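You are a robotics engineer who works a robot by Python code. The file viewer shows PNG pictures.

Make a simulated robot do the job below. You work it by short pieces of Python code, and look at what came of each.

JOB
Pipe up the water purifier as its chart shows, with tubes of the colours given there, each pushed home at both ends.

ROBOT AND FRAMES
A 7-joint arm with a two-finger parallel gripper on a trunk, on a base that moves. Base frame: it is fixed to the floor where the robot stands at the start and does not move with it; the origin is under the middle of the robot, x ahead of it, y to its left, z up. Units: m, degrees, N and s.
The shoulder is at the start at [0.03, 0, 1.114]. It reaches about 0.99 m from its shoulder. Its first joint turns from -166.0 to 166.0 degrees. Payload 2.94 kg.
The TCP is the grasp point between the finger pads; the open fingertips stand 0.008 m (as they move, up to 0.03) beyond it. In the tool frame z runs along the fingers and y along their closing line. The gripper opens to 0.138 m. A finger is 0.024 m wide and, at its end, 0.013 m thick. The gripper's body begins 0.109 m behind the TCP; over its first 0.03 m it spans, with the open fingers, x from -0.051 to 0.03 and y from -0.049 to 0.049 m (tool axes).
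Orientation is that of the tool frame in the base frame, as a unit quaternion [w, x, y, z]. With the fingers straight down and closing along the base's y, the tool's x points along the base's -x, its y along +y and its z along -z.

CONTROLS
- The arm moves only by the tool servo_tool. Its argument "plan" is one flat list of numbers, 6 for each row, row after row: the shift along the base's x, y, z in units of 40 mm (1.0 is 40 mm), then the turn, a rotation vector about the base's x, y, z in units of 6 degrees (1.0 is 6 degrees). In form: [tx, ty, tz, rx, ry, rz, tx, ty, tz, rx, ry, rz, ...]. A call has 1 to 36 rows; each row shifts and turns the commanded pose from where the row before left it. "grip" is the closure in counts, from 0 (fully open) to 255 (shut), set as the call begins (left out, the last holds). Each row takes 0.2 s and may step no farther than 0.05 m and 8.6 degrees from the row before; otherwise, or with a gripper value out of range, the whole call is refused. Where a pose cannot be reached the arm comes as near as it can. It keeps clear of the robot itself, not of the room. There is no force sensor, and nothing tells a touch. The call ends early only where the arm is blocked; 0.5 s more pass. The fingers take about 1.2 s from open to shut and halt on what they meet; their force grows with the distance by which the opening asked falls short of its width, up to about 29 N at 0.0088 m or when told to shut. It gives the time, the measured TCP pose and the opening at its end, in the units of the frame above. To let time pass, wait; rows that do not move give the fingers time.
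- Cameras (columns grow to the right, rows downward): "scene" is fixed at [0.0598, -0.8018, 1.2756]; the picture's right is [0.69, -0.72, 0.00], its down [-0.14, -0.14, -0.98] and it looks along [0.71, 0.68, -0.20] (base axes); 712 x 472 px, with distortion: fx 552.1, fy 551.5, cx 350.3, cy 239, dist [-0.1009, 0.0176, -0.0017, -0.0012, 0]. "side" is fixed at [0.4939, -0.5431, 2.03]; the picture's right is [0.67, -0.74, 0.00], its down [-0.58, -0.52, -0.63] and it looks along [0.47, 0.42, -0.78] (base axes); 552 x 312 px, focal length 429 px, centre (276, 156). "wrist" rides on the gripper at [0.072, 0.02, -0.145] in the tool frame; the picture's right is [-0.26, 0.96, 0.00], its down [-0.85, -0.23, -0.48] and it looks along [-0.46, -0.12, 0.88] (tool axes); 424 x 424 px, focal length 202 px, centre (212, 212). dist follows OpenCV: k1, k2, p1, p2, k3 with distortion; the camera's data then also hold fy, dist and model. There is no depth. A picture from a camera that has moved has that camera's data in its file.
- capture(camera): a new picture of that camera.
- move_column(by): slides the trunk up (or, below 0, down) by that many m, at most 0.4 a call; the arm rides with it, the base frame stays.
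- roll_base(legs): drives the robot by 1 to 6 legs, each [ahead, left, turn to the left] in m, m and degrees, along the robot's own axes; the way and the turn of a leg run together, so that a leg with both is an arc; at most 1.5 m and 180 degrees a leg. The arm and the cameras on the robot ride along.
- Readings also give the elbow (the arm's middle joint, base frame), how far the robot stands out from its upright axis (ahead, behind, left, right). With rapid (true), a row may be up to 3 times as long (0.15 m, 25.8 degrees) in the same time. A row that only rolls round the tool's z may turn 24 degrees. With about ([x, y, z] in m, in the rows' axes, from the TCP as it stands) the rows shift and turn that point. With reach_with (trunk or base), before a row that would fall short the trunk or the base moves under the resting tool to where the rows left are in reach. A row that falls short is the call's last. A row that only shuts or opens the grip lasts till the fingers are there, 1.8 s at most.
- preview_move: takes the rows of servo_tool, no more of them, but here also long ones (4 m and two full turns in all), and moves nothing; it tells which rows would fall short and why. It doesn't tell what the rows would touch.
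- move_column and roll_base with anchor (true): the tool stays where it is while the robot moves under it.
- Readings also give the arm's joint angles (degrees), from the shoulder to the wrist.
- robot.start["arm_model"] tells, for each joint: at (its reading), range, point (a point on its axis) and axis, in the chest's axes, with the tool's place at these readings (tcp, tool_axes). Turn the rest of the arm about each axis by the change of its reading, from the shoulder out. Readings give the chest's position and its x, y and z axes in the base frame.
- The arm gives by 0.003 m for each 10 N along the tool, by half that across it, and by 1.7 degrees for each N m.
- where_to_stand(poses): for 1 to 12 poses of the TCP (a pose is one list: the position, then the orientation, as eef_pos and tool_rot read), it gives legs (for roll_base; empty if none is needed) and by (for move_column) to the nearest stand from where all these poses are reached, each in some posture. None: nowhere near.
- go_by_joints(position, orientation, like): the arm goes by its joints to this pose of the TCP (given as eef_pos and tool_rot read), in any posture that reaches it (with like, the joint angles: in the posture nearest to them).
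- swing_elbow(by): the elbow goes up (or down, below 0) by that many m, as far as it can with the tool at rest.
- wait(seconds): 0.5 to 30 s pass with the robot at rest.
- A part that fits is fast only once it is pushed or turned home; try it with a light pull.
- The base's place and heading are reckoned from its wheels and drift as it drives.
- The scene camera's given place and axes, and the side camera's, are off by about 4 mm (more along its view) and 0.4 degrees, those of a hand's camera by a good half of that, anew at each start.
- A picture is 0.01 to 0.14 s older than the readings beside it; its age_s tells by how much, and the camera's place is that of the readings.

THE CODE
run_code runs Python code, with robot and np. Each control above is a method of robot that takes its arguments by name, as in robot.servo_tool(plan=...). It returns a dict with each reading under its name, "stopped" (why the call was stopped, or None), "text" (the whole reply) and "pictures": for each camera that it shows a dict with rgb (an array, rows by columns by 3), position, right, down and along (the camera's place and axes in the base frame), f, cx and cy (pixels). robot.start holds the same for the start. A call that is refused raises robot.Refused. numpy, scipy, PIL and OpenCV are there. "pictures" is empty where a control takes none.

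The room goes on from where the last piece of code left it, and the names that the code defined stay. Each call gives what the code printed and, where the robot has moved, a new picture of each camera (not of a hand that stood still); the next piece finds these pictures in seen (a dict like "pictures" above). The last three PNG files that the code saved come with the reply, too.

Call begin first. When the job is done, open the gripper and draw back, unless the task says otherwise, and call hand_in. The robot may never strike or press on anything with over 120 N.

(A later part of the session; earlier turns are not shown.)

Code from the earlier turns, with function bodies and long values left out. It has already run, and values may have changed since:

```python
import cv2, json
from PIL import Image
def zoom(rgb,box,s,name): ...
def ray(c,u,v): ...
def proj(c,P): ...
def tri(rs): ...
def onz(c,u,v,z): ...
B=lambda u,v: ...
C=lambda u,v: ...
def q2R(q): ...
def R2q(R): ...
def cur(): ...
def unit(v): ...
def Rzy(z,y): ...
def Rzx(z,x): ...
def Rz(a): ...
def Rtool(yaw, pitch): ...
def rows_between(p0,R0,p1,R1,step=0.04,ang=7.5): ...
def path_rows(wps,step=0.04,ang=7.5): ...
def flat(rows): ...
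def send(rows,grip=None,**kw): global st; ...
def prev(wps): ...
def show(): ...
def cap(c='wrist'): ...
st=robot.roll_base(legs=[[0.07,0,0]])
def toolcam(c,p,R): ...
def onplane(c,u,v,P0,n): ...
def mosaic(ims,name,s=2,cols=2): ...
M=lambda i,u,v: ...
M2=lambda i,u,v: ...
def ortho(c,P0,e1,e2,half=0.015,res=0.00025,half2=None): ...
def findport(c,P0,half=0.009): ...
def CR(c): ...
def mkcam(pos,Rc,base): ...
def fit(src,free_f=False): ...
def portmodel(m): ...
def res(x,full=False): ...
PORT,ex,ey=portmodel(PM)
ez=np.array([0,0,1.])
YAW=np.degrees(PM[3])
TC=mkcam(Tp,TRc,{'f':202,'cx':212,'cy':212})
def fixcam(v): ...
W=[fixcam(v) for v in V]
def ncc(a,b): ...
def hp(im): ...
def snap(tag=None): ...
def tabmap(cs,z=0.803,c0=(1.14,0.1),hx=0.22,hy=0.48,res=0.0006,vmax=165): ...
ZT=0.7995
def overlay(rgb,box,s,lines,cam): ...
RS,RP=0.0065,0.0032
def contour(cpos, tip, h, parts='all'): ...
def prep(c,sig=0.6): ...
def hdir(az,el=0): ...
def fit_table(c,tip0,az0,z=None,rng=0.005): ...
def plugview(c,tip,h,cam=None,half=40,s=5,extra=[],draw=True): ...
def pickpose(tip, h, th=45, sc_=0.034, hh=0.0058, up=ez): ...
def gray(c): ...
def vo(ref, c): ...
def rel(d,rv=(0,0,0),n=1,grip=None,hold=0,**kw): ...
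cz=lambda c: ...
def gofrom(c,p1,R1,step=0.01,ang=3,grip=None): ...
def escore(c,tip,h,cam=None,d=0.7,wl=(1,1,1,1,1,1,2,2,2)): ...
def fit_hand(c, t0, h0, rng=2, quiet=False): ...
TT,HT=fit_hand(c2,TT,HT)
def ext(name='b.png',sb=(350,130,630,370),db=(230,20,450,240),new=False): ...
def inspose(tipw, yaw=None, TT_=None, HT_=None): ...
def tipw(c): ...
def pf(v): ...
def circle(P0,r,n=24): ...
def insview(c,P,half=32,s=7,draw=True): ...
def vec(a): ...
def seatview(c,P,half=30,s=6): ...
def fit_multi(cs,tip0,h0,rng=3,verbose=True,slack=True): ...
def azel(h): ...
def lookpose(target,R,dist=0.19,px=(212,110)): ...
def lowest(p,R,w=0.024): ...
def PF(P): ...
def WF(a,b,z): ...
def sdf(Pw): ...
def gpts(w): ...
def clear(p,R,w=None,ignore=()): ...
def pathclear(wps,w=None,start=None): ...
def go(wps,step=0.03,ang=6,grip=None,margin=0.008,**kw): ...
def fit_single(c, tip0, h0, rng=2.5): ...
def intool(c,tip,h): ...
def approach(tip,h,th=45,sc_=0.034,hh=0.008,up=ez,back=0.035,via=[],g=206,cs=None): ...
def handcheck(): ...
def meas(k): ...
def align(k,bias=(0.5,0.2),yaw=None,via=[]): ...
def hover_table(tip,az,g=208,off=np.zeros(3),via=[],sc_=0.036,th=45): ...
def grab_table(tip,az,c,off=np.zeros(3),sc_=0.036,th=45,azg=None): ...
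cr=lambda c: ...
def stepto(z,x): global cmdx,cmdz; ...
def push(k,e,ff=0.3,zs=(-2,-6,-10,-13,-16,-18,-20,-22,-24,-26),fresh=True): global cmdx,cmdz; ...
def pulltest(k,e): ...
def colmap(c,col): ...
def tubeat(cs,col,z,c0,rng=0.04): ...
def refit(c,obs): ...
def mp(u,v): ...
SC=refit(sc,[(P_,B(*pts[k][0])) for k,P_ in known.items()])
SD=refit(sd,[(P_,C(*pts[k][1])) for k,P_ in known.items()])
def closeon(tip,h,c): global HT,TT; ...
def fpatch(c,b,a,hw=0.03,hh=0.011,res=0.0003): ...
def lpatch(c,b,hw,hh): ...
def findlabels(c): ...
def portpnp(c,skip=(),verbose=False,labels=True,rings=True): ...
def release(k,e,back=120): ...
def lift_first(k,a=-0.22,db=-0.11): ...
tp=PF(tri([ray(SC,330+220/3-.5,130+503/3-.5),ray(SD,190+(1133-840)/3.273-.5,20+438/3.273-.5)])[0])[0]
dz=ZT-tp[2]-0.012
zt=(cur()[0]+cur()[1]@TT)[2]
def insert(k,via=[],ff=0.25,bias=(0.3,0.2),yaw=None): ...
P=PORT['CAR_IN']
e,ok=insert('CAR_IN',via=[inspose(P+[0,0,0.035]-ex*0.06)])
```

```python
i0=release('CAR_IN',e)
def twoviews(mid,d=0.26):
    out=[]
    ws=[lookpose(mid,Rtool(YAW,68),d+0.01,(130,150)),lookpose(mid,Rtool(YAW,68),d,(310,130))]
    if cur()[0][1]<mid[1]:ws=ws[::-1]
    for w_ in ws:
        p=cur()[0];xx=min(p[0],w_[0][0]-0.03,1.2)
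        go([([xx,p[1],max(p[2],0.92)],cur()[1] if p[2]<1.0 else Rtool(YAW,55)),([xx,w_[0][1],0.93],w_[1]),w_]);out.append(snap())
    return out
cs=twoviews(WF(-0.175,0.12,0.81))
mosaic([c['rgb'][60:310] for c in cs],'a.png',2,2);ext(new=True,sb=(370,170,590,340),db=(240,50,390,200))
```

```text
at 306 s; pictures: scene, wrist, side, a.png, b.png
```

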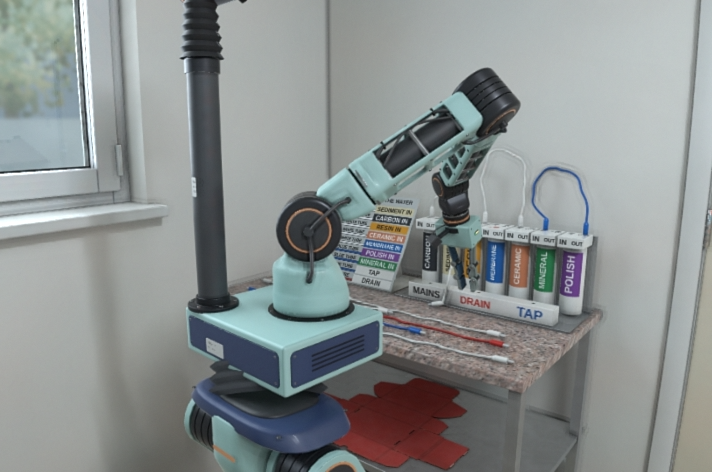

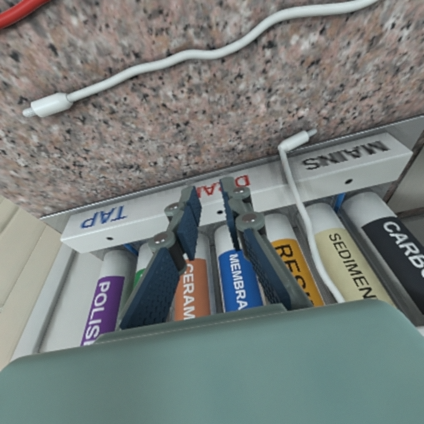

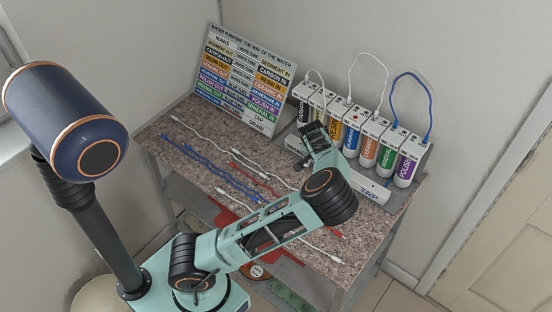

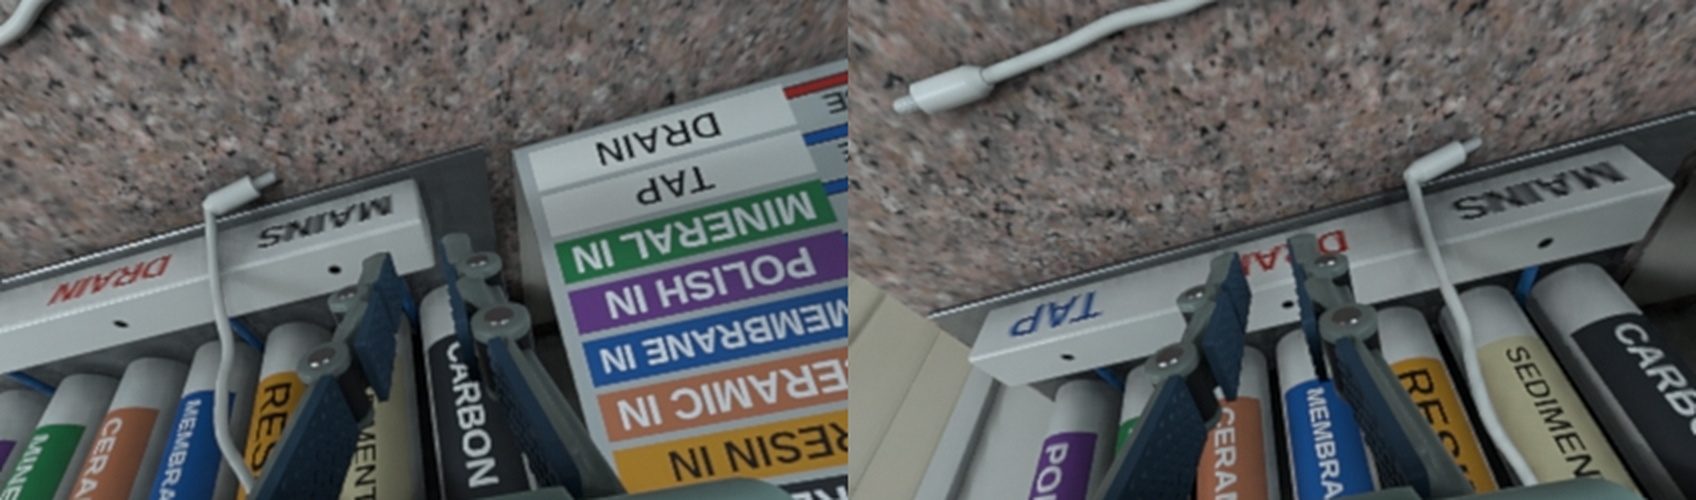

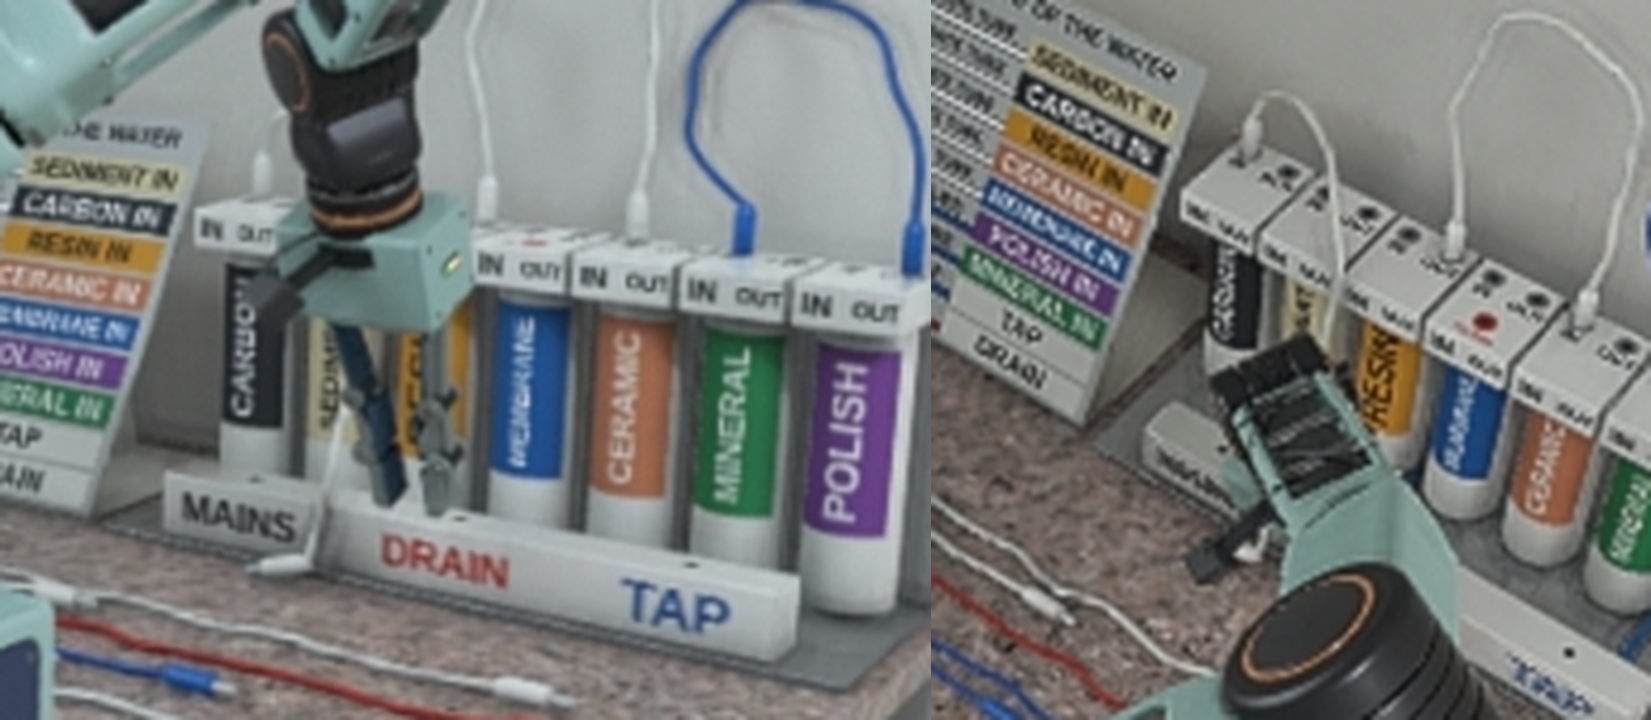

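```python
def polytri(c0,pl0,c1,pl1):
    def dens(pl,n):
        pl=np.array(pl,float);t=np.r_[0,np.cumsum(np.linalg.norm(np.diff(pl,axis=0),axis=1))];s_=np.linspace(0,t[-1],n)
        return np.stack([np.interp(s_,t,pl[:,0]),np.interp(s_,t,pl[:,1])],1)
    R1=[ray(c1,*q) for q in dens(pl1,200)];out=[]
    for q in dens(pl0,12):
        r0=ray(c0,*q);best=min((tri([r0,r1]) for r1 in R1),key=lambda a:a[1][0])
        if best[1][0]<0.001:out.append(best[0])
    return np.array(out)
MM=lambda pl,i,y0=60:[((u-848*i)/2-.5,v/2+y0-.5) for u,v in pl]
TU=polytri(cs[0],MM([(210,205),(212,250),(219,300),(226,345),(222,400),(228,450)],0),cs[1],MM([(1411,180),(1422,225),(1440,275),(1462,320),(1472,375),(1495,430)],1))
print(PF(TU));show()
```

```text
[[-0.1609  0.0833  0.8245]
 [-0.154   0.0826  0.8375]
 [-0.1471  0.0831  0.8501]
 [-0.1406  0.0837  0.8621]
 [-0.1348  0.0851  0.8751]
 [-0.1295  0.0868  0.8878]
 [-0.1241  0.0858  0.8989]
 [-0.119   0.0841  0.9103]
 [-0.1148  0.0837  0.9216]
 [-0.1099  0.0846  0.9323]]
t 305.7 pos [1.23, -0.0906, 0.9017] q [0.19, -0.027, 0.981, 0.005] w 0.022 J [44.8, 53.5, 66.1, 110.2, -80.5, 45.7, 58.6] elbow [0.9, -0.3051, 1.3164]
at 306 s; pictures: none, as the robot has not moved
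```

```python
def elbowup():
    global st
    try: st=robot.swing_elbow(by=0.15)
    except robot.Refused as ex_: print('elbow',ex_)
def grab_tube(Pt,dn):
    zt=unit(ex*np.cos(np.radians(42))-ez*np.sin(np.radians(42)));Rt=Rzx(zt,dn);pt=Pt-Rt[:,2]*0.019
    print(clear(pt,Rt,0.03),Rt[:,1])
    p=cur()[0]
    go([([min(p[0],1.19),p[1],max(p[2],0.93)],Rtool(YAW,60)),([1.19,pt[1],0.94],Rt),(pt-zt*0.05,Rt)],grip=200)
    c=snap();i0=overlay(c['rgb'],(150,130,280,260),3,[([Pt],(255,0,255))],c)
    go([(pt,Rt)],step=0.012,margin=0.005)
    rel([0,0,0],grip=248,hold=1);print('width',st['gripper_width'])
    c=snap();i1=overlay(c['rgb'],(150,130,280,260),3,[([Pt],(255,0,255))],c)
    return [i0,i1]
go([([1.17,-0.08,0.95],Rtool(YAW,65))]);elbowup();show()
ims=grab_tube(WF(-0.132,0.086,0.882),unit(TU[3]-TU[7]))
rel(vec([-50,10,55]),n=8,hold=3)
c=snap();mosaic(ims+[cv2.resize(c['rgb'][20:280,80:340],(390,390))],'a.png',1,3);ext(new=True,sb=(370,170,590,340),db=(240,50,390,200))
```

```text
t 308.1 pos [1.1709, -0.0782, 0.9509] q [0.217, -0.028, 0.976, 0.006] w 0.022 J [29.8, 21.9, 40.2, 123.7, -48.4, 19.7, 44.9] elbow [0.8139, -0.1781, 1.4387]
(0.015043954766471246, 'bar', 73) [-0.0649  0.9979 -0.0064]
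width 0.0055
at 316 s; pictures: scene, wrist, side, a.png, b.png
```

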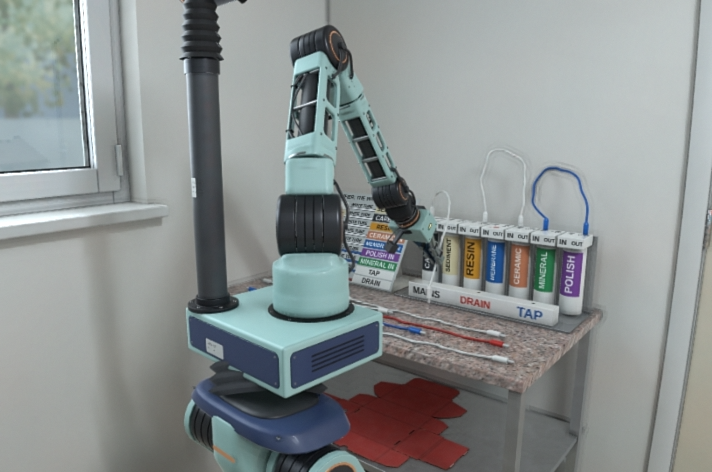

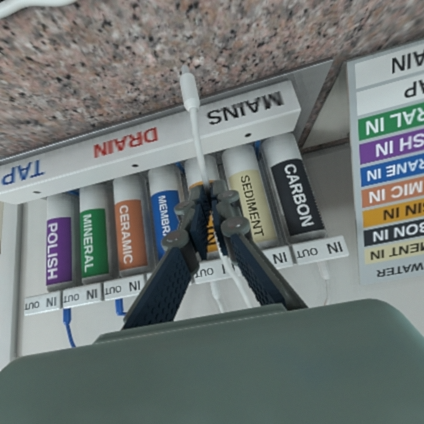

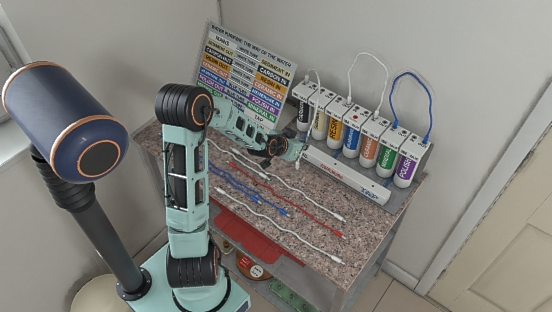

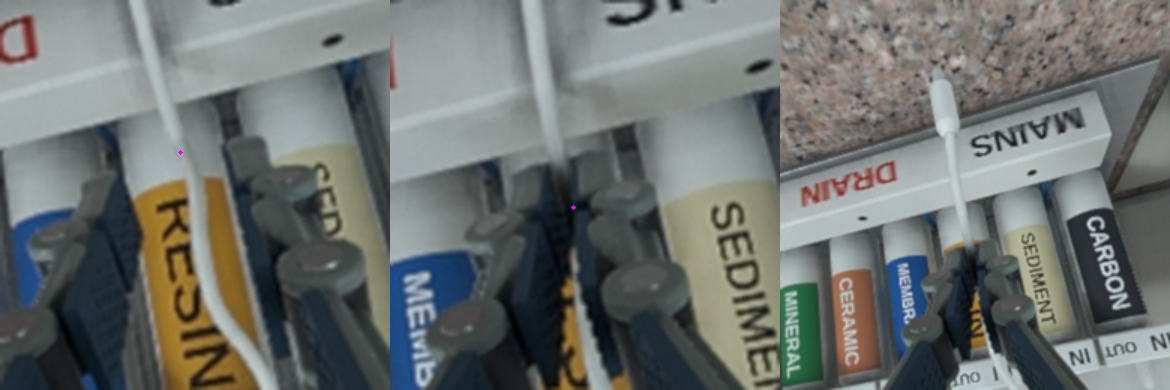

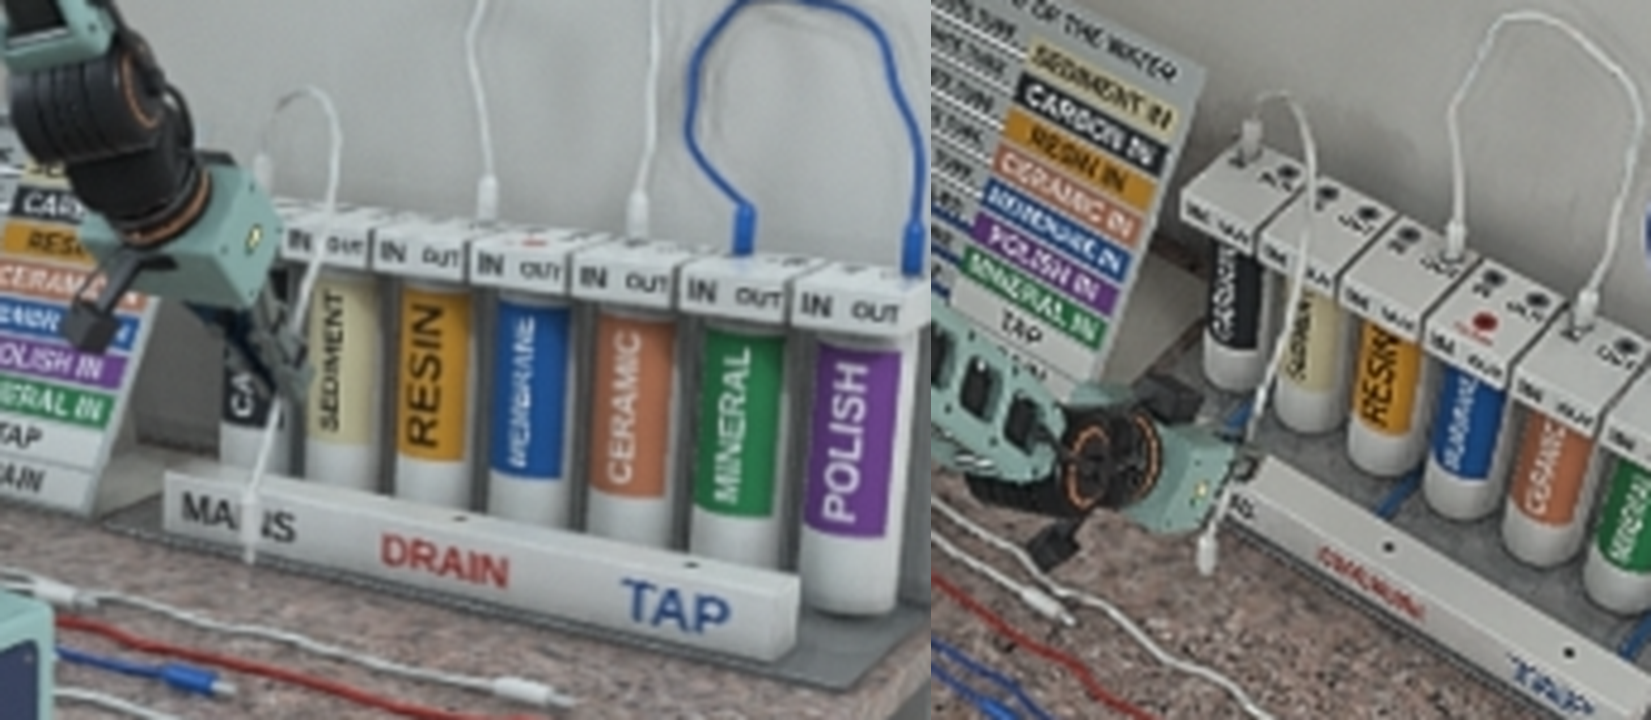

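```python
tp,e_=tri([ray(c,184.5,69),ray(SC,370+249/4.235-.5,170+563/4.235-.5),ray(SD,240+(1207-931)/4.8-.5,50+577/4.8-.5)]);tp=PF(tp)[0];print(tp,e_)
def plant(tp,a,b,lean):
    rel(vec([(a-tp[0])*1e3,(b-tp[1])*1e3,0]),n=5,hold=4)
    rel([0,0,ZT-tp[2]-0.002],n=6)
    rel(vec(lean),n=6)
    i0=snap()['rgb'][30:280,90:340]
    rel([0,0,0],grip=200,hold=2)
    rel(-cur()[1][:,2]*0.05,n=5)
    c=snap();mosaic([i0,c['rgb'][30:280,90:340]],'a.png',2,2);return c
cs=[plant(tp,-0.243,0.095,[26,8,-9])]
ext(new=True,sb=(370,170,590,340),db=(240,50,390,200))
```

```text
[-0.2111  0.099   0.8227] [np.float64(0.0022744210012679506), np.float64(0.0010472932922978876), np.float64(0.002071768936744787)]
at 323 s; pictures: scene, wrist, side, a.png, b.png
```

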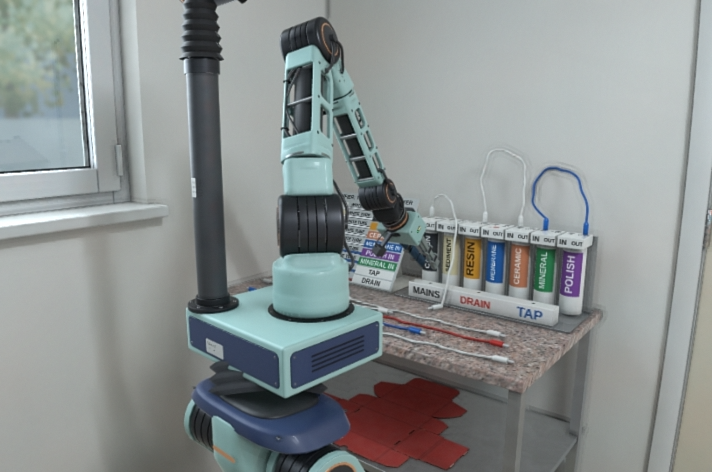

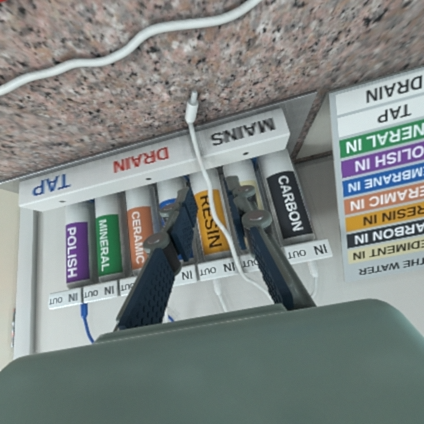

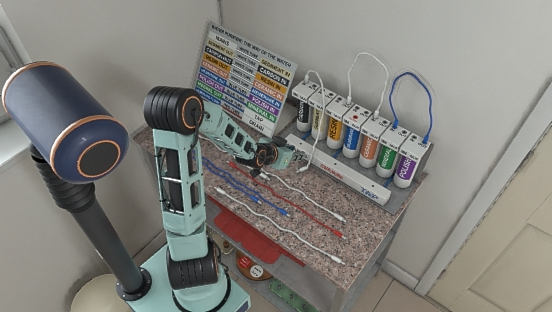

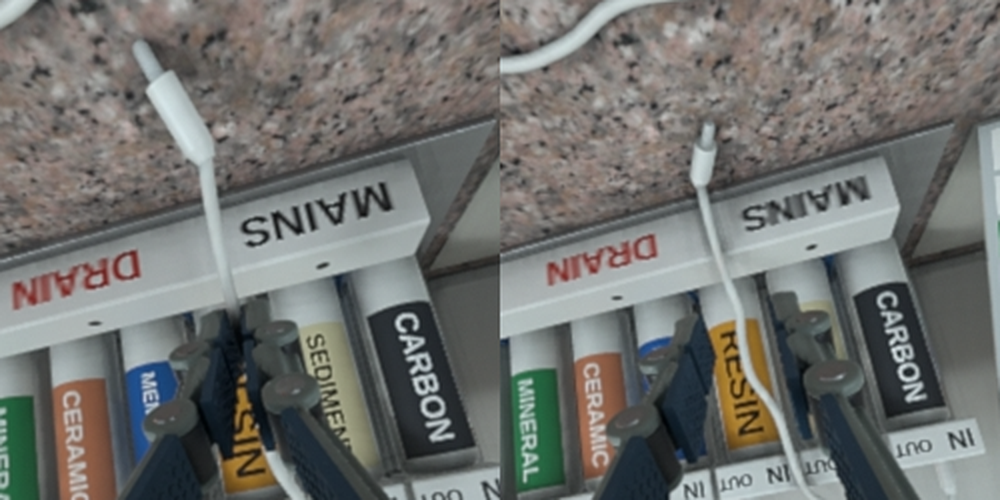

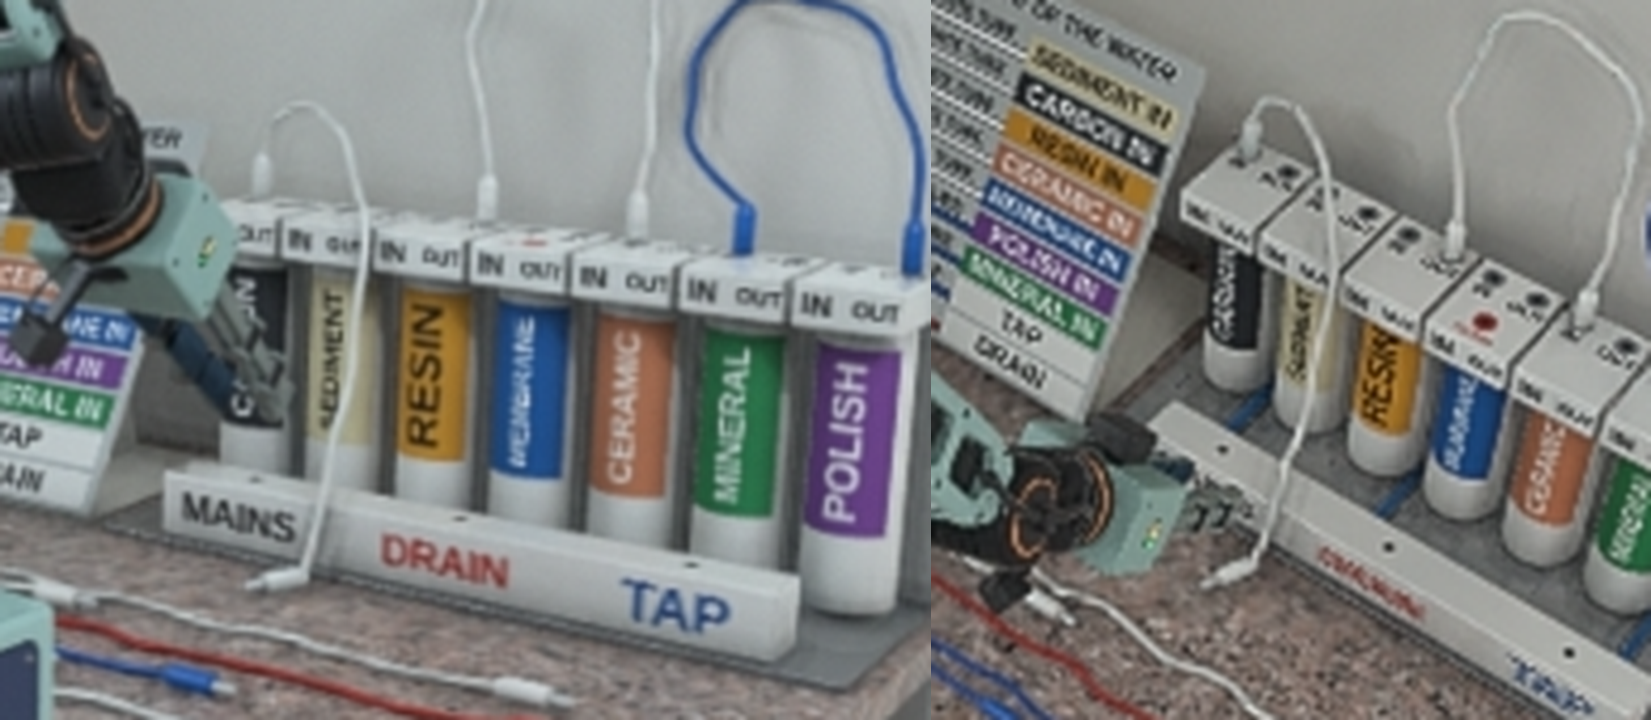

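```python
def flat_survey(c,tpx,bpx):
    t0=onz(c,*tpx,ZT+RS);b0=onz(c,*bpx,ZT+RS);az=azel(unit(t0-b0))[0];print('rough',PF(t0),az,np.linalg.norm(t0-b0))
    pp,Rp=pickpose(t0,hdir(az),0,0.04,0.006)
    go([(pp+hdir(az)*0.06+[0,0,0.07],Rp),(pp+hdir(az)*0.03+[0,0,0.03],Rp)],grip=204)
    c2=snap();tip,az,q=fit_table(c2,t0,az,rng=0.0075);print(PF(tip),az,q)
    mid=tip-hdir(az)*0.025
    sgn=1 if az%360<183 else -1
    w1=lookpose(mid,Rtool(YAW+35*sgn,66),0.235,(212+50*sgn,150));print(w1[0],clear(*w1))
    go([(cur()[0]+[-0.02,0,0.025],cur()[1]),(w1[0]+[-0.02,0,0.01],w1[1]),w1]);c3=snap()
    t2,h2=fit_multi([c,c2,c3],tip,hdir(az),rng=2)
    mosaic([plugview(q_,t2,h2,half=32) for q_ in(c,c2,c3)],'a.png',1,3)
    for th in(15,12):print(th,clear(*pickpose(t2,h2,th,0.04,0.006),0.024,ignore=['table']))
    return t2,h2
tip,h=flat_survey(cs[0],(90+208/2,30+121/2),(90+201/2,30+184/2));show()
```

```text
rough [[-0.2117  0.1033  0.806 ]] 162.95305940738885 0.04985020374798469
[[-0.2104  0.1028  0.806 ]] 159.8143828306942 8.42533909485011
[ 1.2545 -0.0581  0.885 ] (0.004988493151182462, 'bar', 17)
Traceback (most recent call last):
  File "code70", line 15, in <module>
    tip,h=flat_survey(cs[0],(90+208/2,30+121/2),(90+201/2,30+184/2));show()
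          ~~~~~~~~~~~^^^^^^^^^^^^^^^^^^^^^^^^^^^^^^^^^^^^^^^^^^^^^^^
  File "code70", line 10, in flat_survey
    go([(cur()[0]+[-0.02,0,0.025],cur()[1]),(w1[0]+[-0.02,0,0.01],w1[1]),w1]);c3=snap()
    ~~^^^^^^^^^^^^^^^^^^^^^^^^^^^^^^^^^^^^^^^^^^^^^^^^^^^^^^^^^^^^^^^^^^^^^^^
  File "code34", line 38, in go
    if wc[0]<m:raise RuntimeError('clearance %s'%(wc,))
               ^^^^^^^^^^^^^^^^^^^^^^^^^^^^^^^^^^^^^^^^
RuntimeError: clearance (0.004988493151182462, 'bar', 17)
at 326 s; pictures: scene, wrist, side
```

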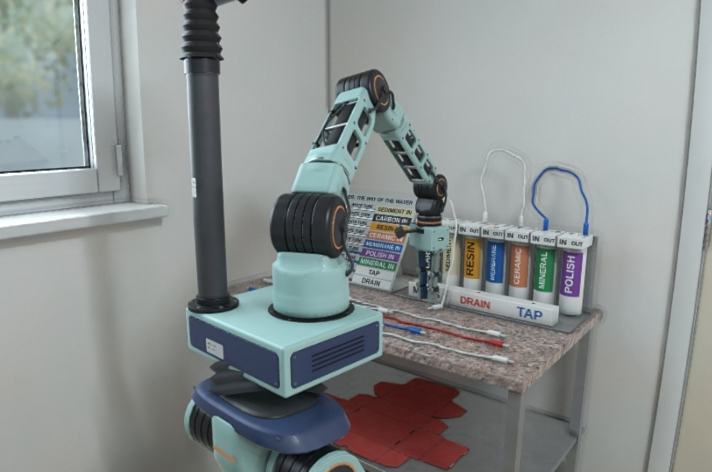

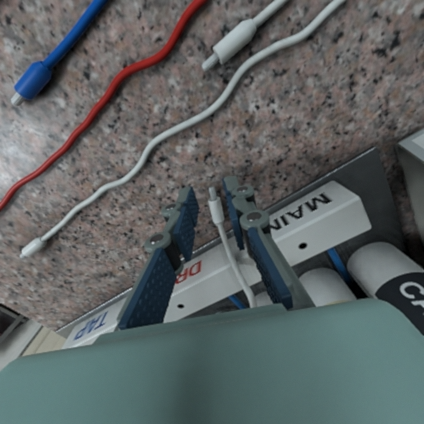

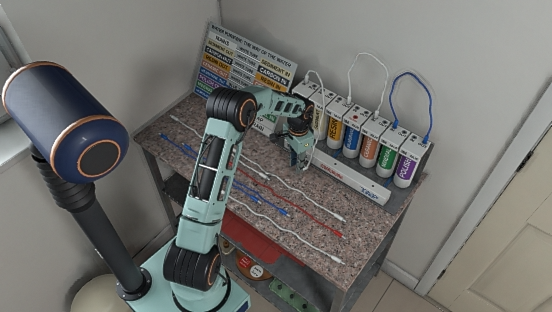

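```python
c2=W[-1];tip,az,q=fit_table(c2,WF(-0.2104,0.1028,0.806),159.8,rng=0.00125)
t2,h2=fit_multi([cs[0],c2],tip,hdir(az),rng=1)
for th in(15,12,10,8,5):
    for sc_ in(0.040,0.042):
        pp,Rp=pickpose(tip,hdir(az),th,sc_,0.006);tt,ht=intool({'p':pp,'R':Rp},tip,hdir(az))
        print(th,sc_,np.round(clear(pp,Rp,0.021,ignore=['table'])[0],4),clear(*inspose(PORT['SED_OUT']-[0,0,0.0145],None,tt,ht),0.0135))
c=W[-1]
L=[]
for sy in(-1,1):
    for z in(-0.008,-0.05):
        for x in(0.012,0.016):L.append(([[x,sy*(st['gripper_width']/2+0.014)+0.009*np.cos(a),z+0.009*np.sin(a)] for a in np.linspace(0,6.3,20)],(255,0,255) if x<0.013 else (255,255,0)))
Image.fromarray(overlay(c['rgb'],(135,165,285,270),7,L,TC)).save('a.png')
```

```text
multi [1.2089 0.0122 0.8089] [-0.9386  0.3427  0.0409] az 159.9 el 2.3 [np.float64(8.96), np.float64(8.44)]
15 0.04 0.0005 (0.0022568039442412147, 'heads', 13)
15 0.042 -0.0013 (0.0042568039442412164, 'heads', 13)
12 0.04 0.0023 (0.0019634813575675203, 'heads', 13)
12 0.042 0.0005 (0.003963481357567522, 'heads', 13)
10 0.04 0.0036 (0.0018036377028858297, 'heads', 13)
10 0.042 0.0017 (0.0038036377028858315, 'heads', 13)
8 0.04 0.0048 (0.0016725901253809017, 'heads', 13)
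8 0.042 0.0029 (0.0036725901253811255, 'heads', 13)
5 0.04 0.0066 (-0.00017295196224497399, 'heads', 21)
5 0.042 0.0048 (0.0018270480377550278, 'heads', 21)
at 326 s; pictures: a.png
```

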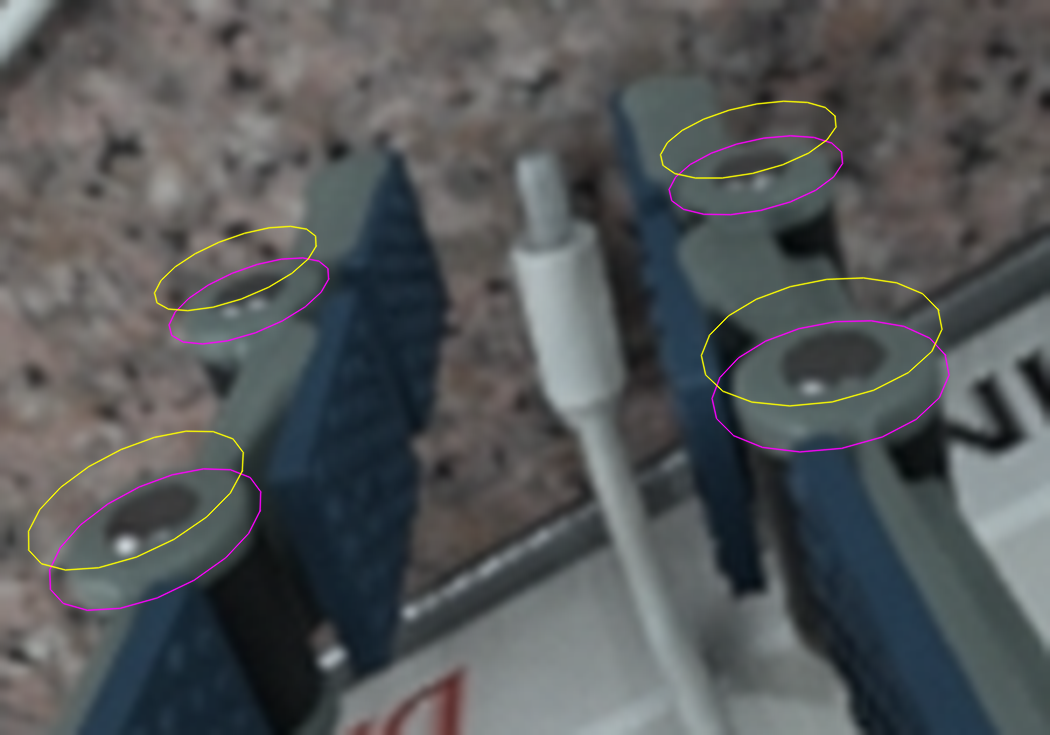

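```python
def grab_flat(tip,az,th=12,sc_=0.040,g=212,via=[]):
    h=hdir(az);pp,Rp=pickpose(tip,h,th,sc_,0.006)
    go(via+[(pp+h*0.022+[0,0,0.014],Rp)],grip=g,step=0.02,ang=5,margin=0.004)
    c=snap();tip,az,q=fit_table(c,tip,az,rng=0.00375);print(PF(tip),az,q);ims=[plugview(c,tip,hdir(az),half=36)]
    pp,Rp=pickpose(tip,hdir(az),th,sc_,0.006);cl=clear(pp,Rp,ignore=['table']);assert cl[0]>0.0005,cl
    gofrom(c,pp+[0,0,0.004],Rp,step=0.005)
    c=snap();tip,az,q=fit_table(c,tip,az,rng=0.00375);print(PF(tip),az,q,intool(c,tip,hdir(az)),cz(c)[2]-ZT)
    pp,Rp=pickpose(tip,hdir(az),th,sc_,0.0062);cl=clear(pp,Rp,ignore=['table']);print(cl)
    if cl[0]<0.0:mosaic(ims+[plugview(c,tip,hdir(az),half=36)],'a.png',1,2);raise RuntimeError('tight')
    gofrom(c,pp,Rp,step=0.004)
    c=snap();tip,az,q=fit_table(c,tip,az,rng=0.00125);print('down',intool(c,tip,hdir(az)),'corner',cz(c)[2]-ZT)
    ims+=[plugview(c,tip,hdir(az),half=36),closeon(tip,hdir(az),c)]
    rel([0,0,0.025]-0.012*ex,n=4);ims.append(handcheck())
    mosaic(ims,'a.png',1,4)
grab_flat(tip,az,th=10)
```

```text
[[-0.2115  0.1035  0.806 ]] 159.12032550964898 7.431329965102384
[[-0.2106  0.1029  0.806 ]] 159.38973136813175 8.044398347182359 (array([0.0267, 0.0006, 0.0336]), array([ 0.984 , -0.0075,  0.1779])) 0.003144493285911376
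(0.0031712457149738835, 'bar', 64)
down (array([ 0.0289, -0.0006,  0.0311]), array([ 0.9855, -0.0006,  0.1694])) corner 0.0007128247315514313
width 0.0123
hand fit [ 0.0688 -0.3623 -0.0394] 8.199817590835329
[ 0.0289 -0.0002  0.0312] [ 0.9855 -0.0068  0.1694]
hand fit [ 0.1575 -0.1403 -0.0276] 7.274594672858427
width 0.0123
at 331 s; pictures: scene, wrist, side, a.png
```

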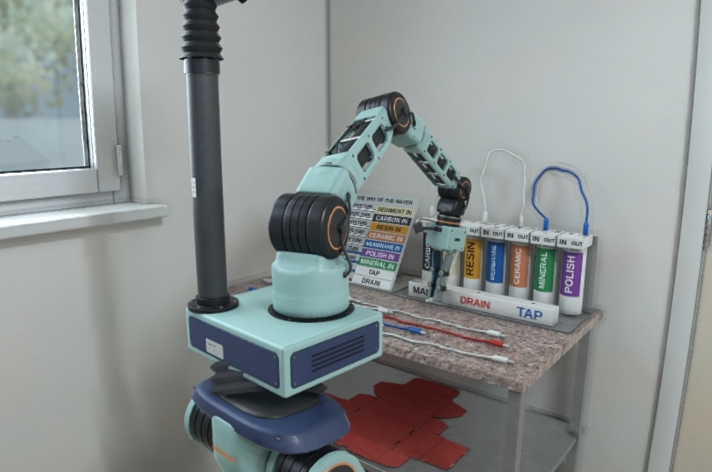

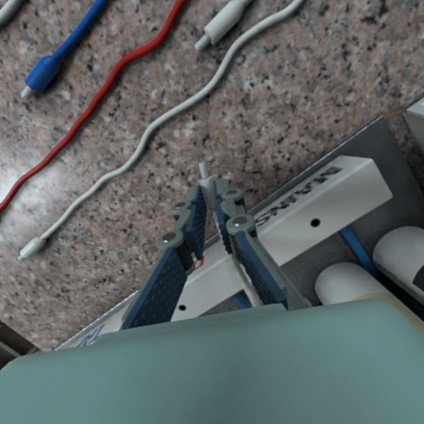

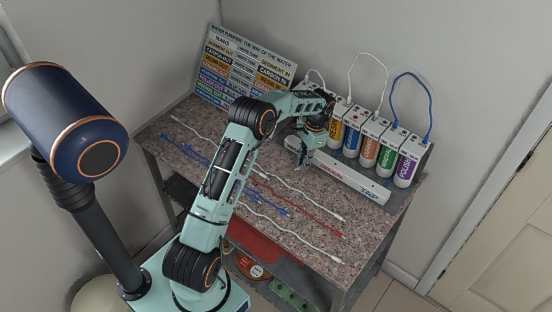

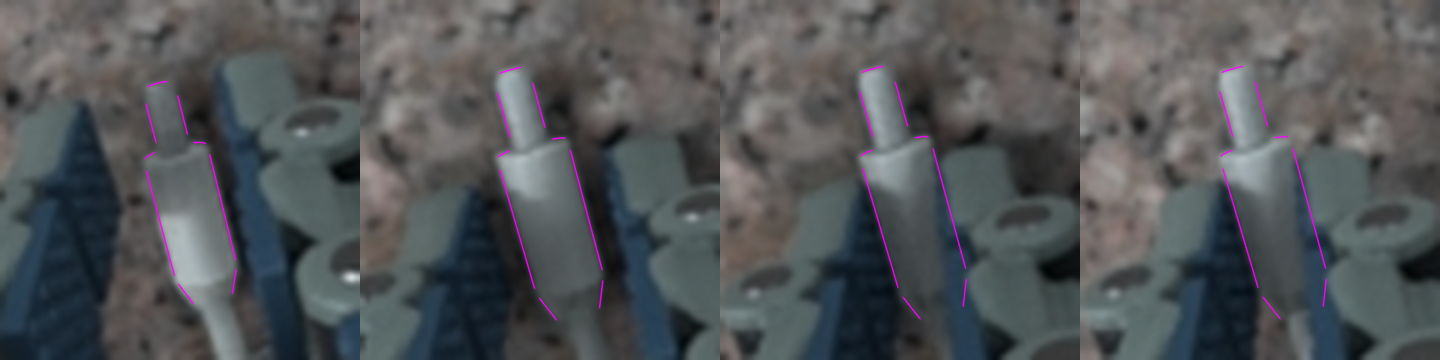

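```python
def carry2(k,z=0.05):
    P=PORT[k];p,R=cur();yaw0=np.degrees(np.arctan2(-R[0,1],R[1,1]));pf_,Rf=inspose(P+[0,0,z]-ex*0.14)
    wps=[(p+[-0.02,0,0.05],Rtool(yaw0*0.6,85)),([1.215,(p[1]+pf_[1])/2,1.0],Rtool(0,50)),(pf_,Rf),inspose(P+[0,0,z-0.01])]
    print(prev(wps),pathclear(wps),clear(*inspose(P+[0,0,-0.0145])))
    go(wps,step=0.02,ang=4);show()
    return handcheck()
Image.fromarray(carry2('SED_OUT')).save('a.png');ext(new=True,sb=(370,120,620,310),db=(260,20,440,200))
```

```text
every row is in reach (0.02508282298460862, 'bar', 64) (0.0021827421863147567, 'heads', 17)
t 338.3 pos [1.3935, 0.0408, 1.0887] q [0.645, -0.021, 0.764, 0.022] w 0.0123 J [-57.1, 49.3, -53.3, 106.6, 5.9, -36.6, 34.5] elbow [0.8476, 0.1067, 1.3352]
hand fit [-0.0158  0.0999 -0.039 ] 7.1605250714043835
width 0.0123
at 338 s; pictures: scene, wrist, side, a.png, b.png
```

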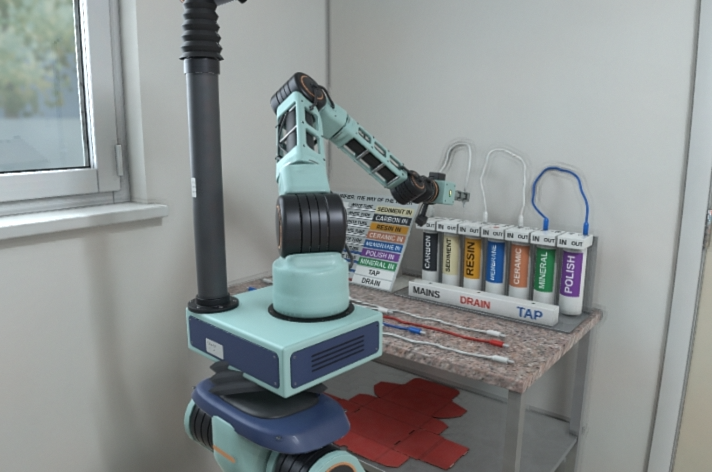

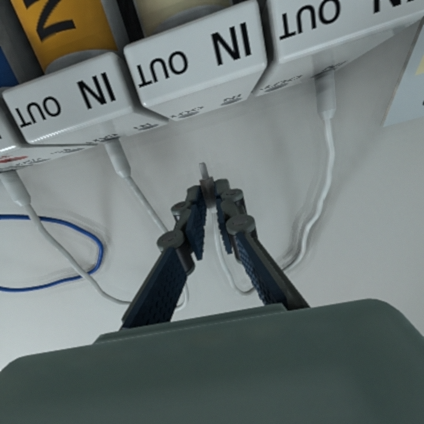

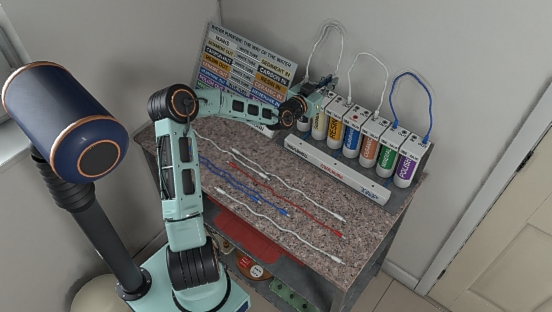

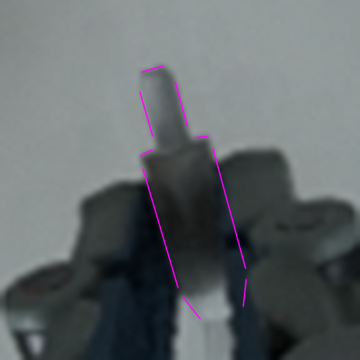

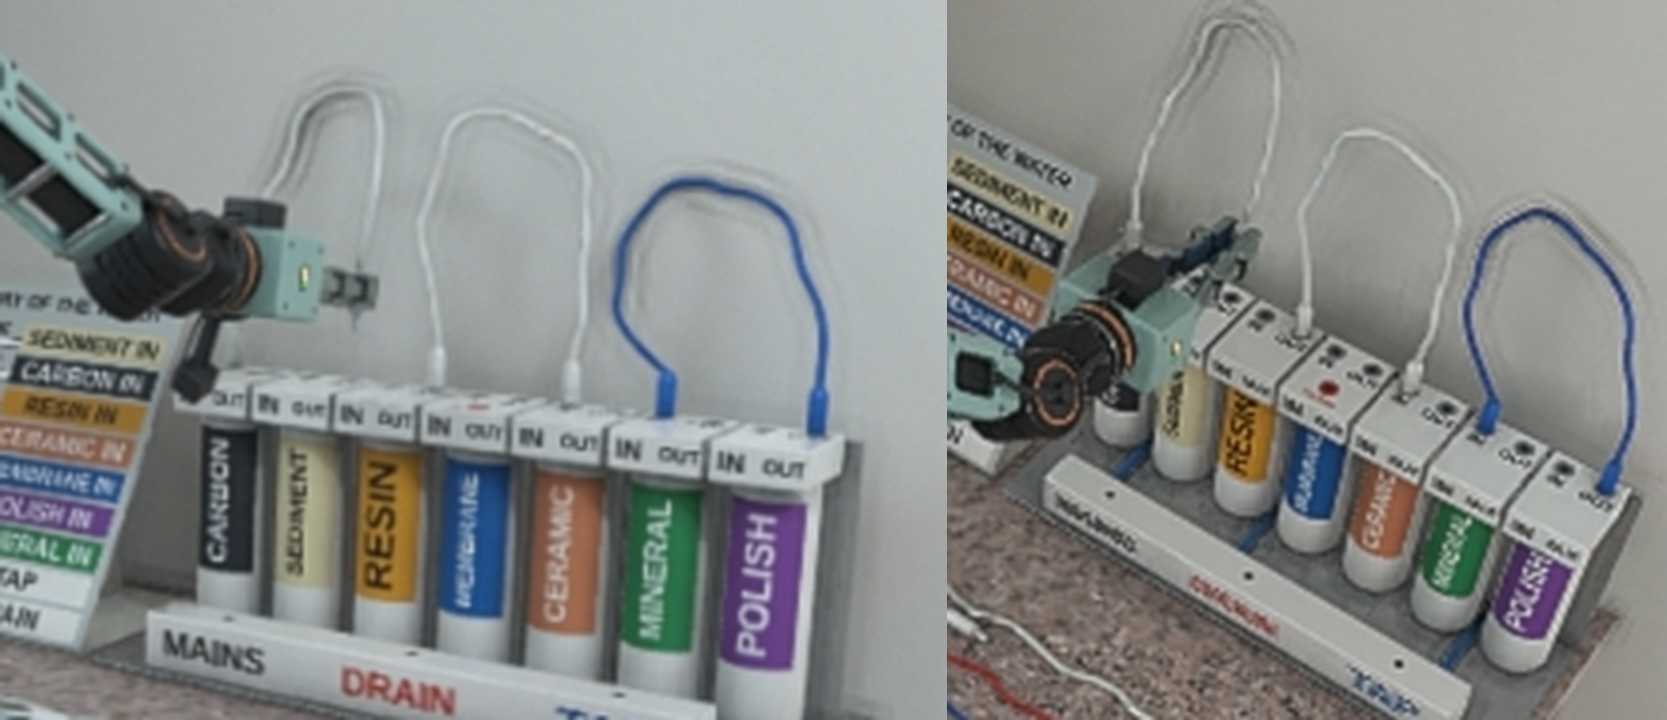

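```python
e,ok=insert('SED_OUT',ff=0.12)
if ok:
    Image.fromarray(release('SED_OUT',e)).save('b.png');show()
```

```text
hover [ 0.0537  0.4125 10.7906] [ 0.0028 -0.0024 -1.    ]
near [0.5394 0.6969 4.6291]
cmd -2 0.0 [-0.4 -0.  -2.5] [ 0.002 -0.002] | cmd -6 0.0 [-0.3 -0.  -4.9] [-0.004 -0.002] | cmd -10 -0.3 [-0.3 -0.  -7. ] [0.003 0.001] | cmd -13 -0.4 [-0.3 -0.  -8.2] [0.007 0.002] | cmd -16 -0.6 [-0.3 -0.  -9.2] [0.011 0.002] | cmd -18 -0.8 [-0.3 -0.  -9.9] [0.015 0.003] | cmd -20 -0.9 [ -0.3   0.  -14.2] [0.013 0.003] | cmd -22 -0.6 [ -0.2   0.  -14.2] [0.015 0.003] | 
pull: cmd -10.2 [ -0.4  -0.  -14.2]
OK
t 353.7 pos [1.2343, 0.0318, 1.1049] q [0.408, -0.026, 0.913, 0.012] w 0.0223 J [-59.3, 10.6, -41.7, 118.1, -39.5, 9.5, 54.1] elbow [0.734, -0.05, 1.4615]
at 354 s; pictures: scene, wrist, side, a.png, b.png
```

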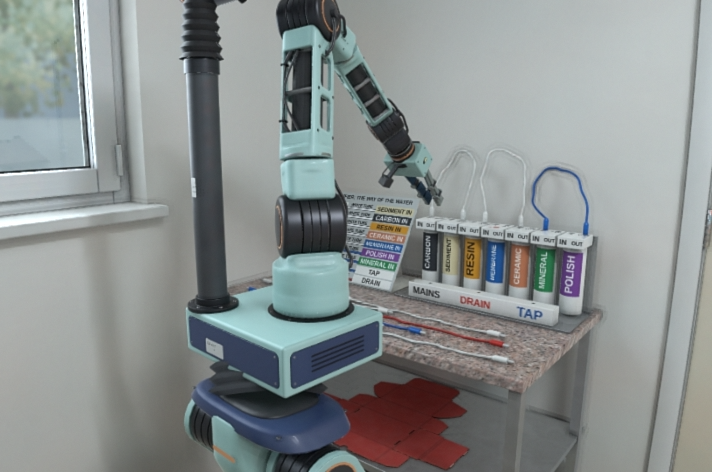

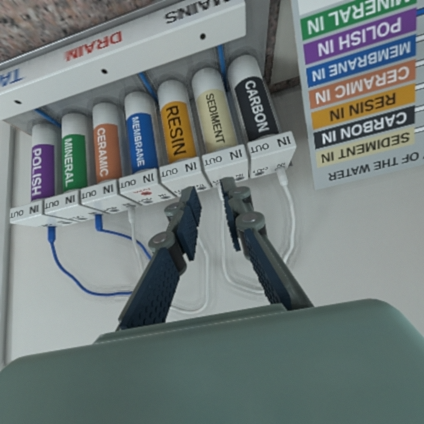

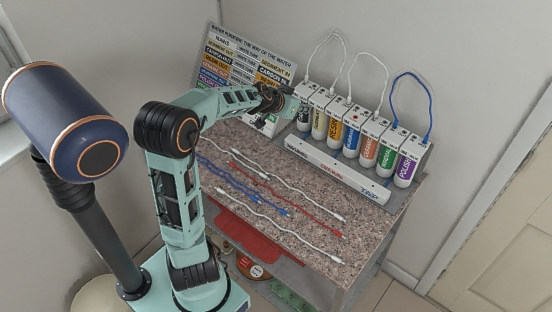

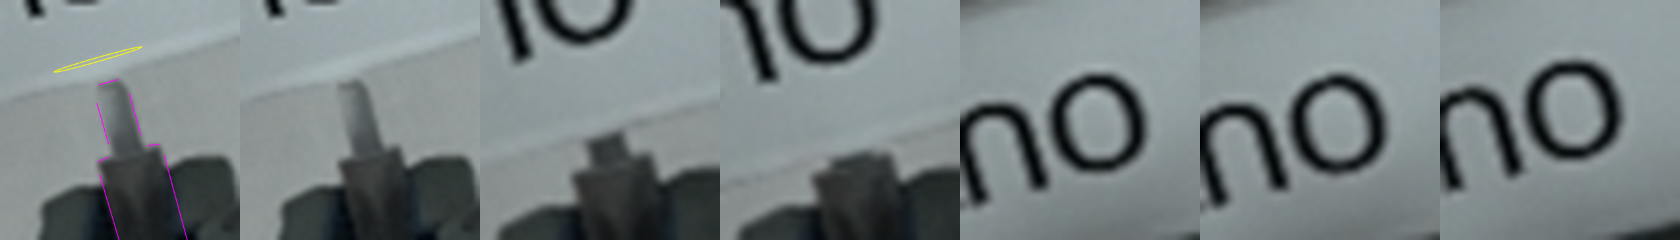

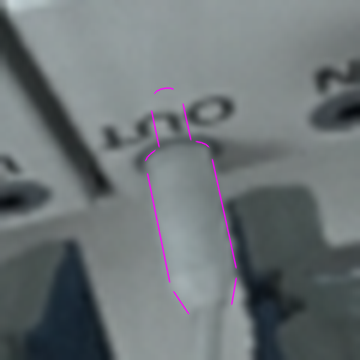

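```python
tip,az,c=hover_table([1.161,-0.242],-87,via=[([1.16,-0.1,1.02],Rtool(45,90))],sc_=0.035);show()
Image.fromarray(plugview(c,tip,hdir(az),half=36)).save('a.png')
```

```text
table fit [ 1.1614 -0.2393  0.806 ] -86.89602439090439 9.123404188593154
t 359.1 pos [1.1575, -0.1948, 0.8519] q [0.265, 0.67, -0.634, 0.28] w 0.0254 J [-25.9, 49.1, -15.3, 102.5, -45.2, 49.8, -42.7] elbow [0.9399, 0.0027, 1.3221]
at 359 s; pictures: scene, wrist, side, a.png
```

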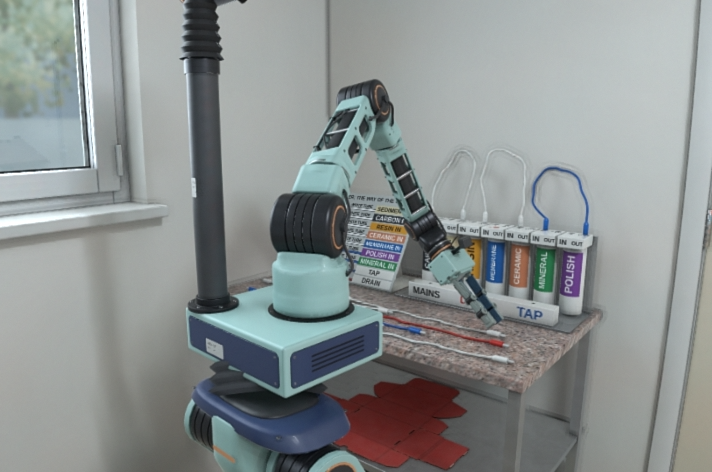

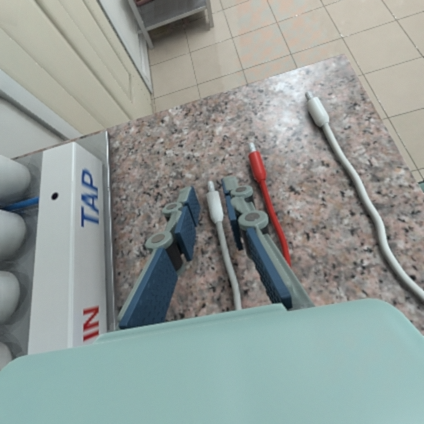

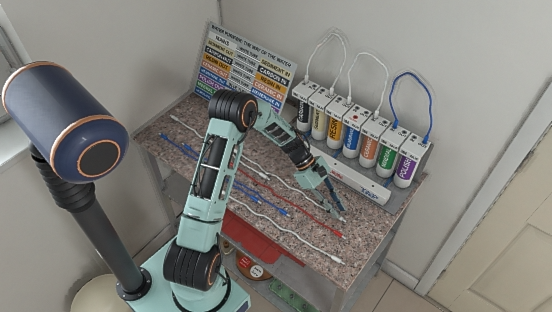

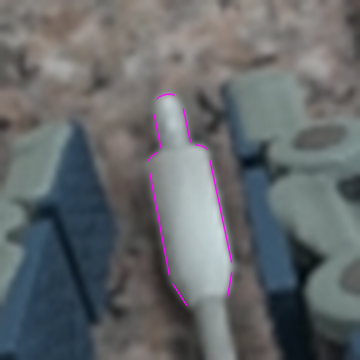

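```python
ims=grab_table(tip,az,c,sc_=0.035)
def lift_first(k,a=-0.25,db=-0.11,over=50):
    P=PORT[k];p,R=cur();yaw0=np.degrees(np.arctan2(-R[0,1],R[1,1]));sg=np.sign(yaw0)
    pf_,Rf=inspose(P+[0,0,0.03]+ex*a+ey*db)
    p1=p+[0,0.035*sg,0.11];p2=np.array([(p[0]+pf_[0])/2,(p1[1]+0.07*sg+pf_[1])/2,1.05])
    p3=(p2+pf_)/2+[0,0,0.005]
    wps=[(p1,Rtool(yaw0,132)),(p2,Rtool(yaw0,100)),(p3,Rtool((yaw0+YAW)/2,70)),(pf_,Rf)]
    if over:wps+=[inspose(P+[0,0,0.03]+ex*a+ey*db,YAW-sg*over),(pf_,Rf)]
    print(prev(wps));go(wps,step=0.025,ang=4.5);show()
lift_first('CER_OUT')
ims.append(handcheck());mosaic(ims,'a.png',1,4)
ext(new=True,sb=(370,130,620,370),db=(230,40,430,240))
```

```text
(0.07631217996140642, 'bar', 26)
near [0.0131 0.0002 0.0539] corner 0.005658713172320917
down (array([ 0.0174, -0.0003,  0.0513]), array([ 0.7109, -0.0096,  0.7033])) corner 0.0009652915967859332
width 0.0135
hand fit [-0.6443 -0.649   0.0021] 8.048372712728709
[ 0.017  -0.0007  0.0509] [ 0.7108 -0.017   0.7032]
corner closed 0.0013516463501138665
hand fit [0.0868 0.0772 0.4534] 6.503490621836923
width 0.0135
every row is in reach
t 376.5 pos [1.1622, -0.2935, 1.0947] q [0.386, -0.024, 0.922, 0.018] w 0.0135 J [22.9, 3.6, -9.2, 124.0, 65.0, 28.5, -87.9] elbow [0.7185, -0.1432, 1.47]
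hand fit [ 1.8358 -0.5254  0.0318] 6.4856168752320364
width 0.0135
at 377 s; pictures: scene, wrist, side, a.png, b.png
```

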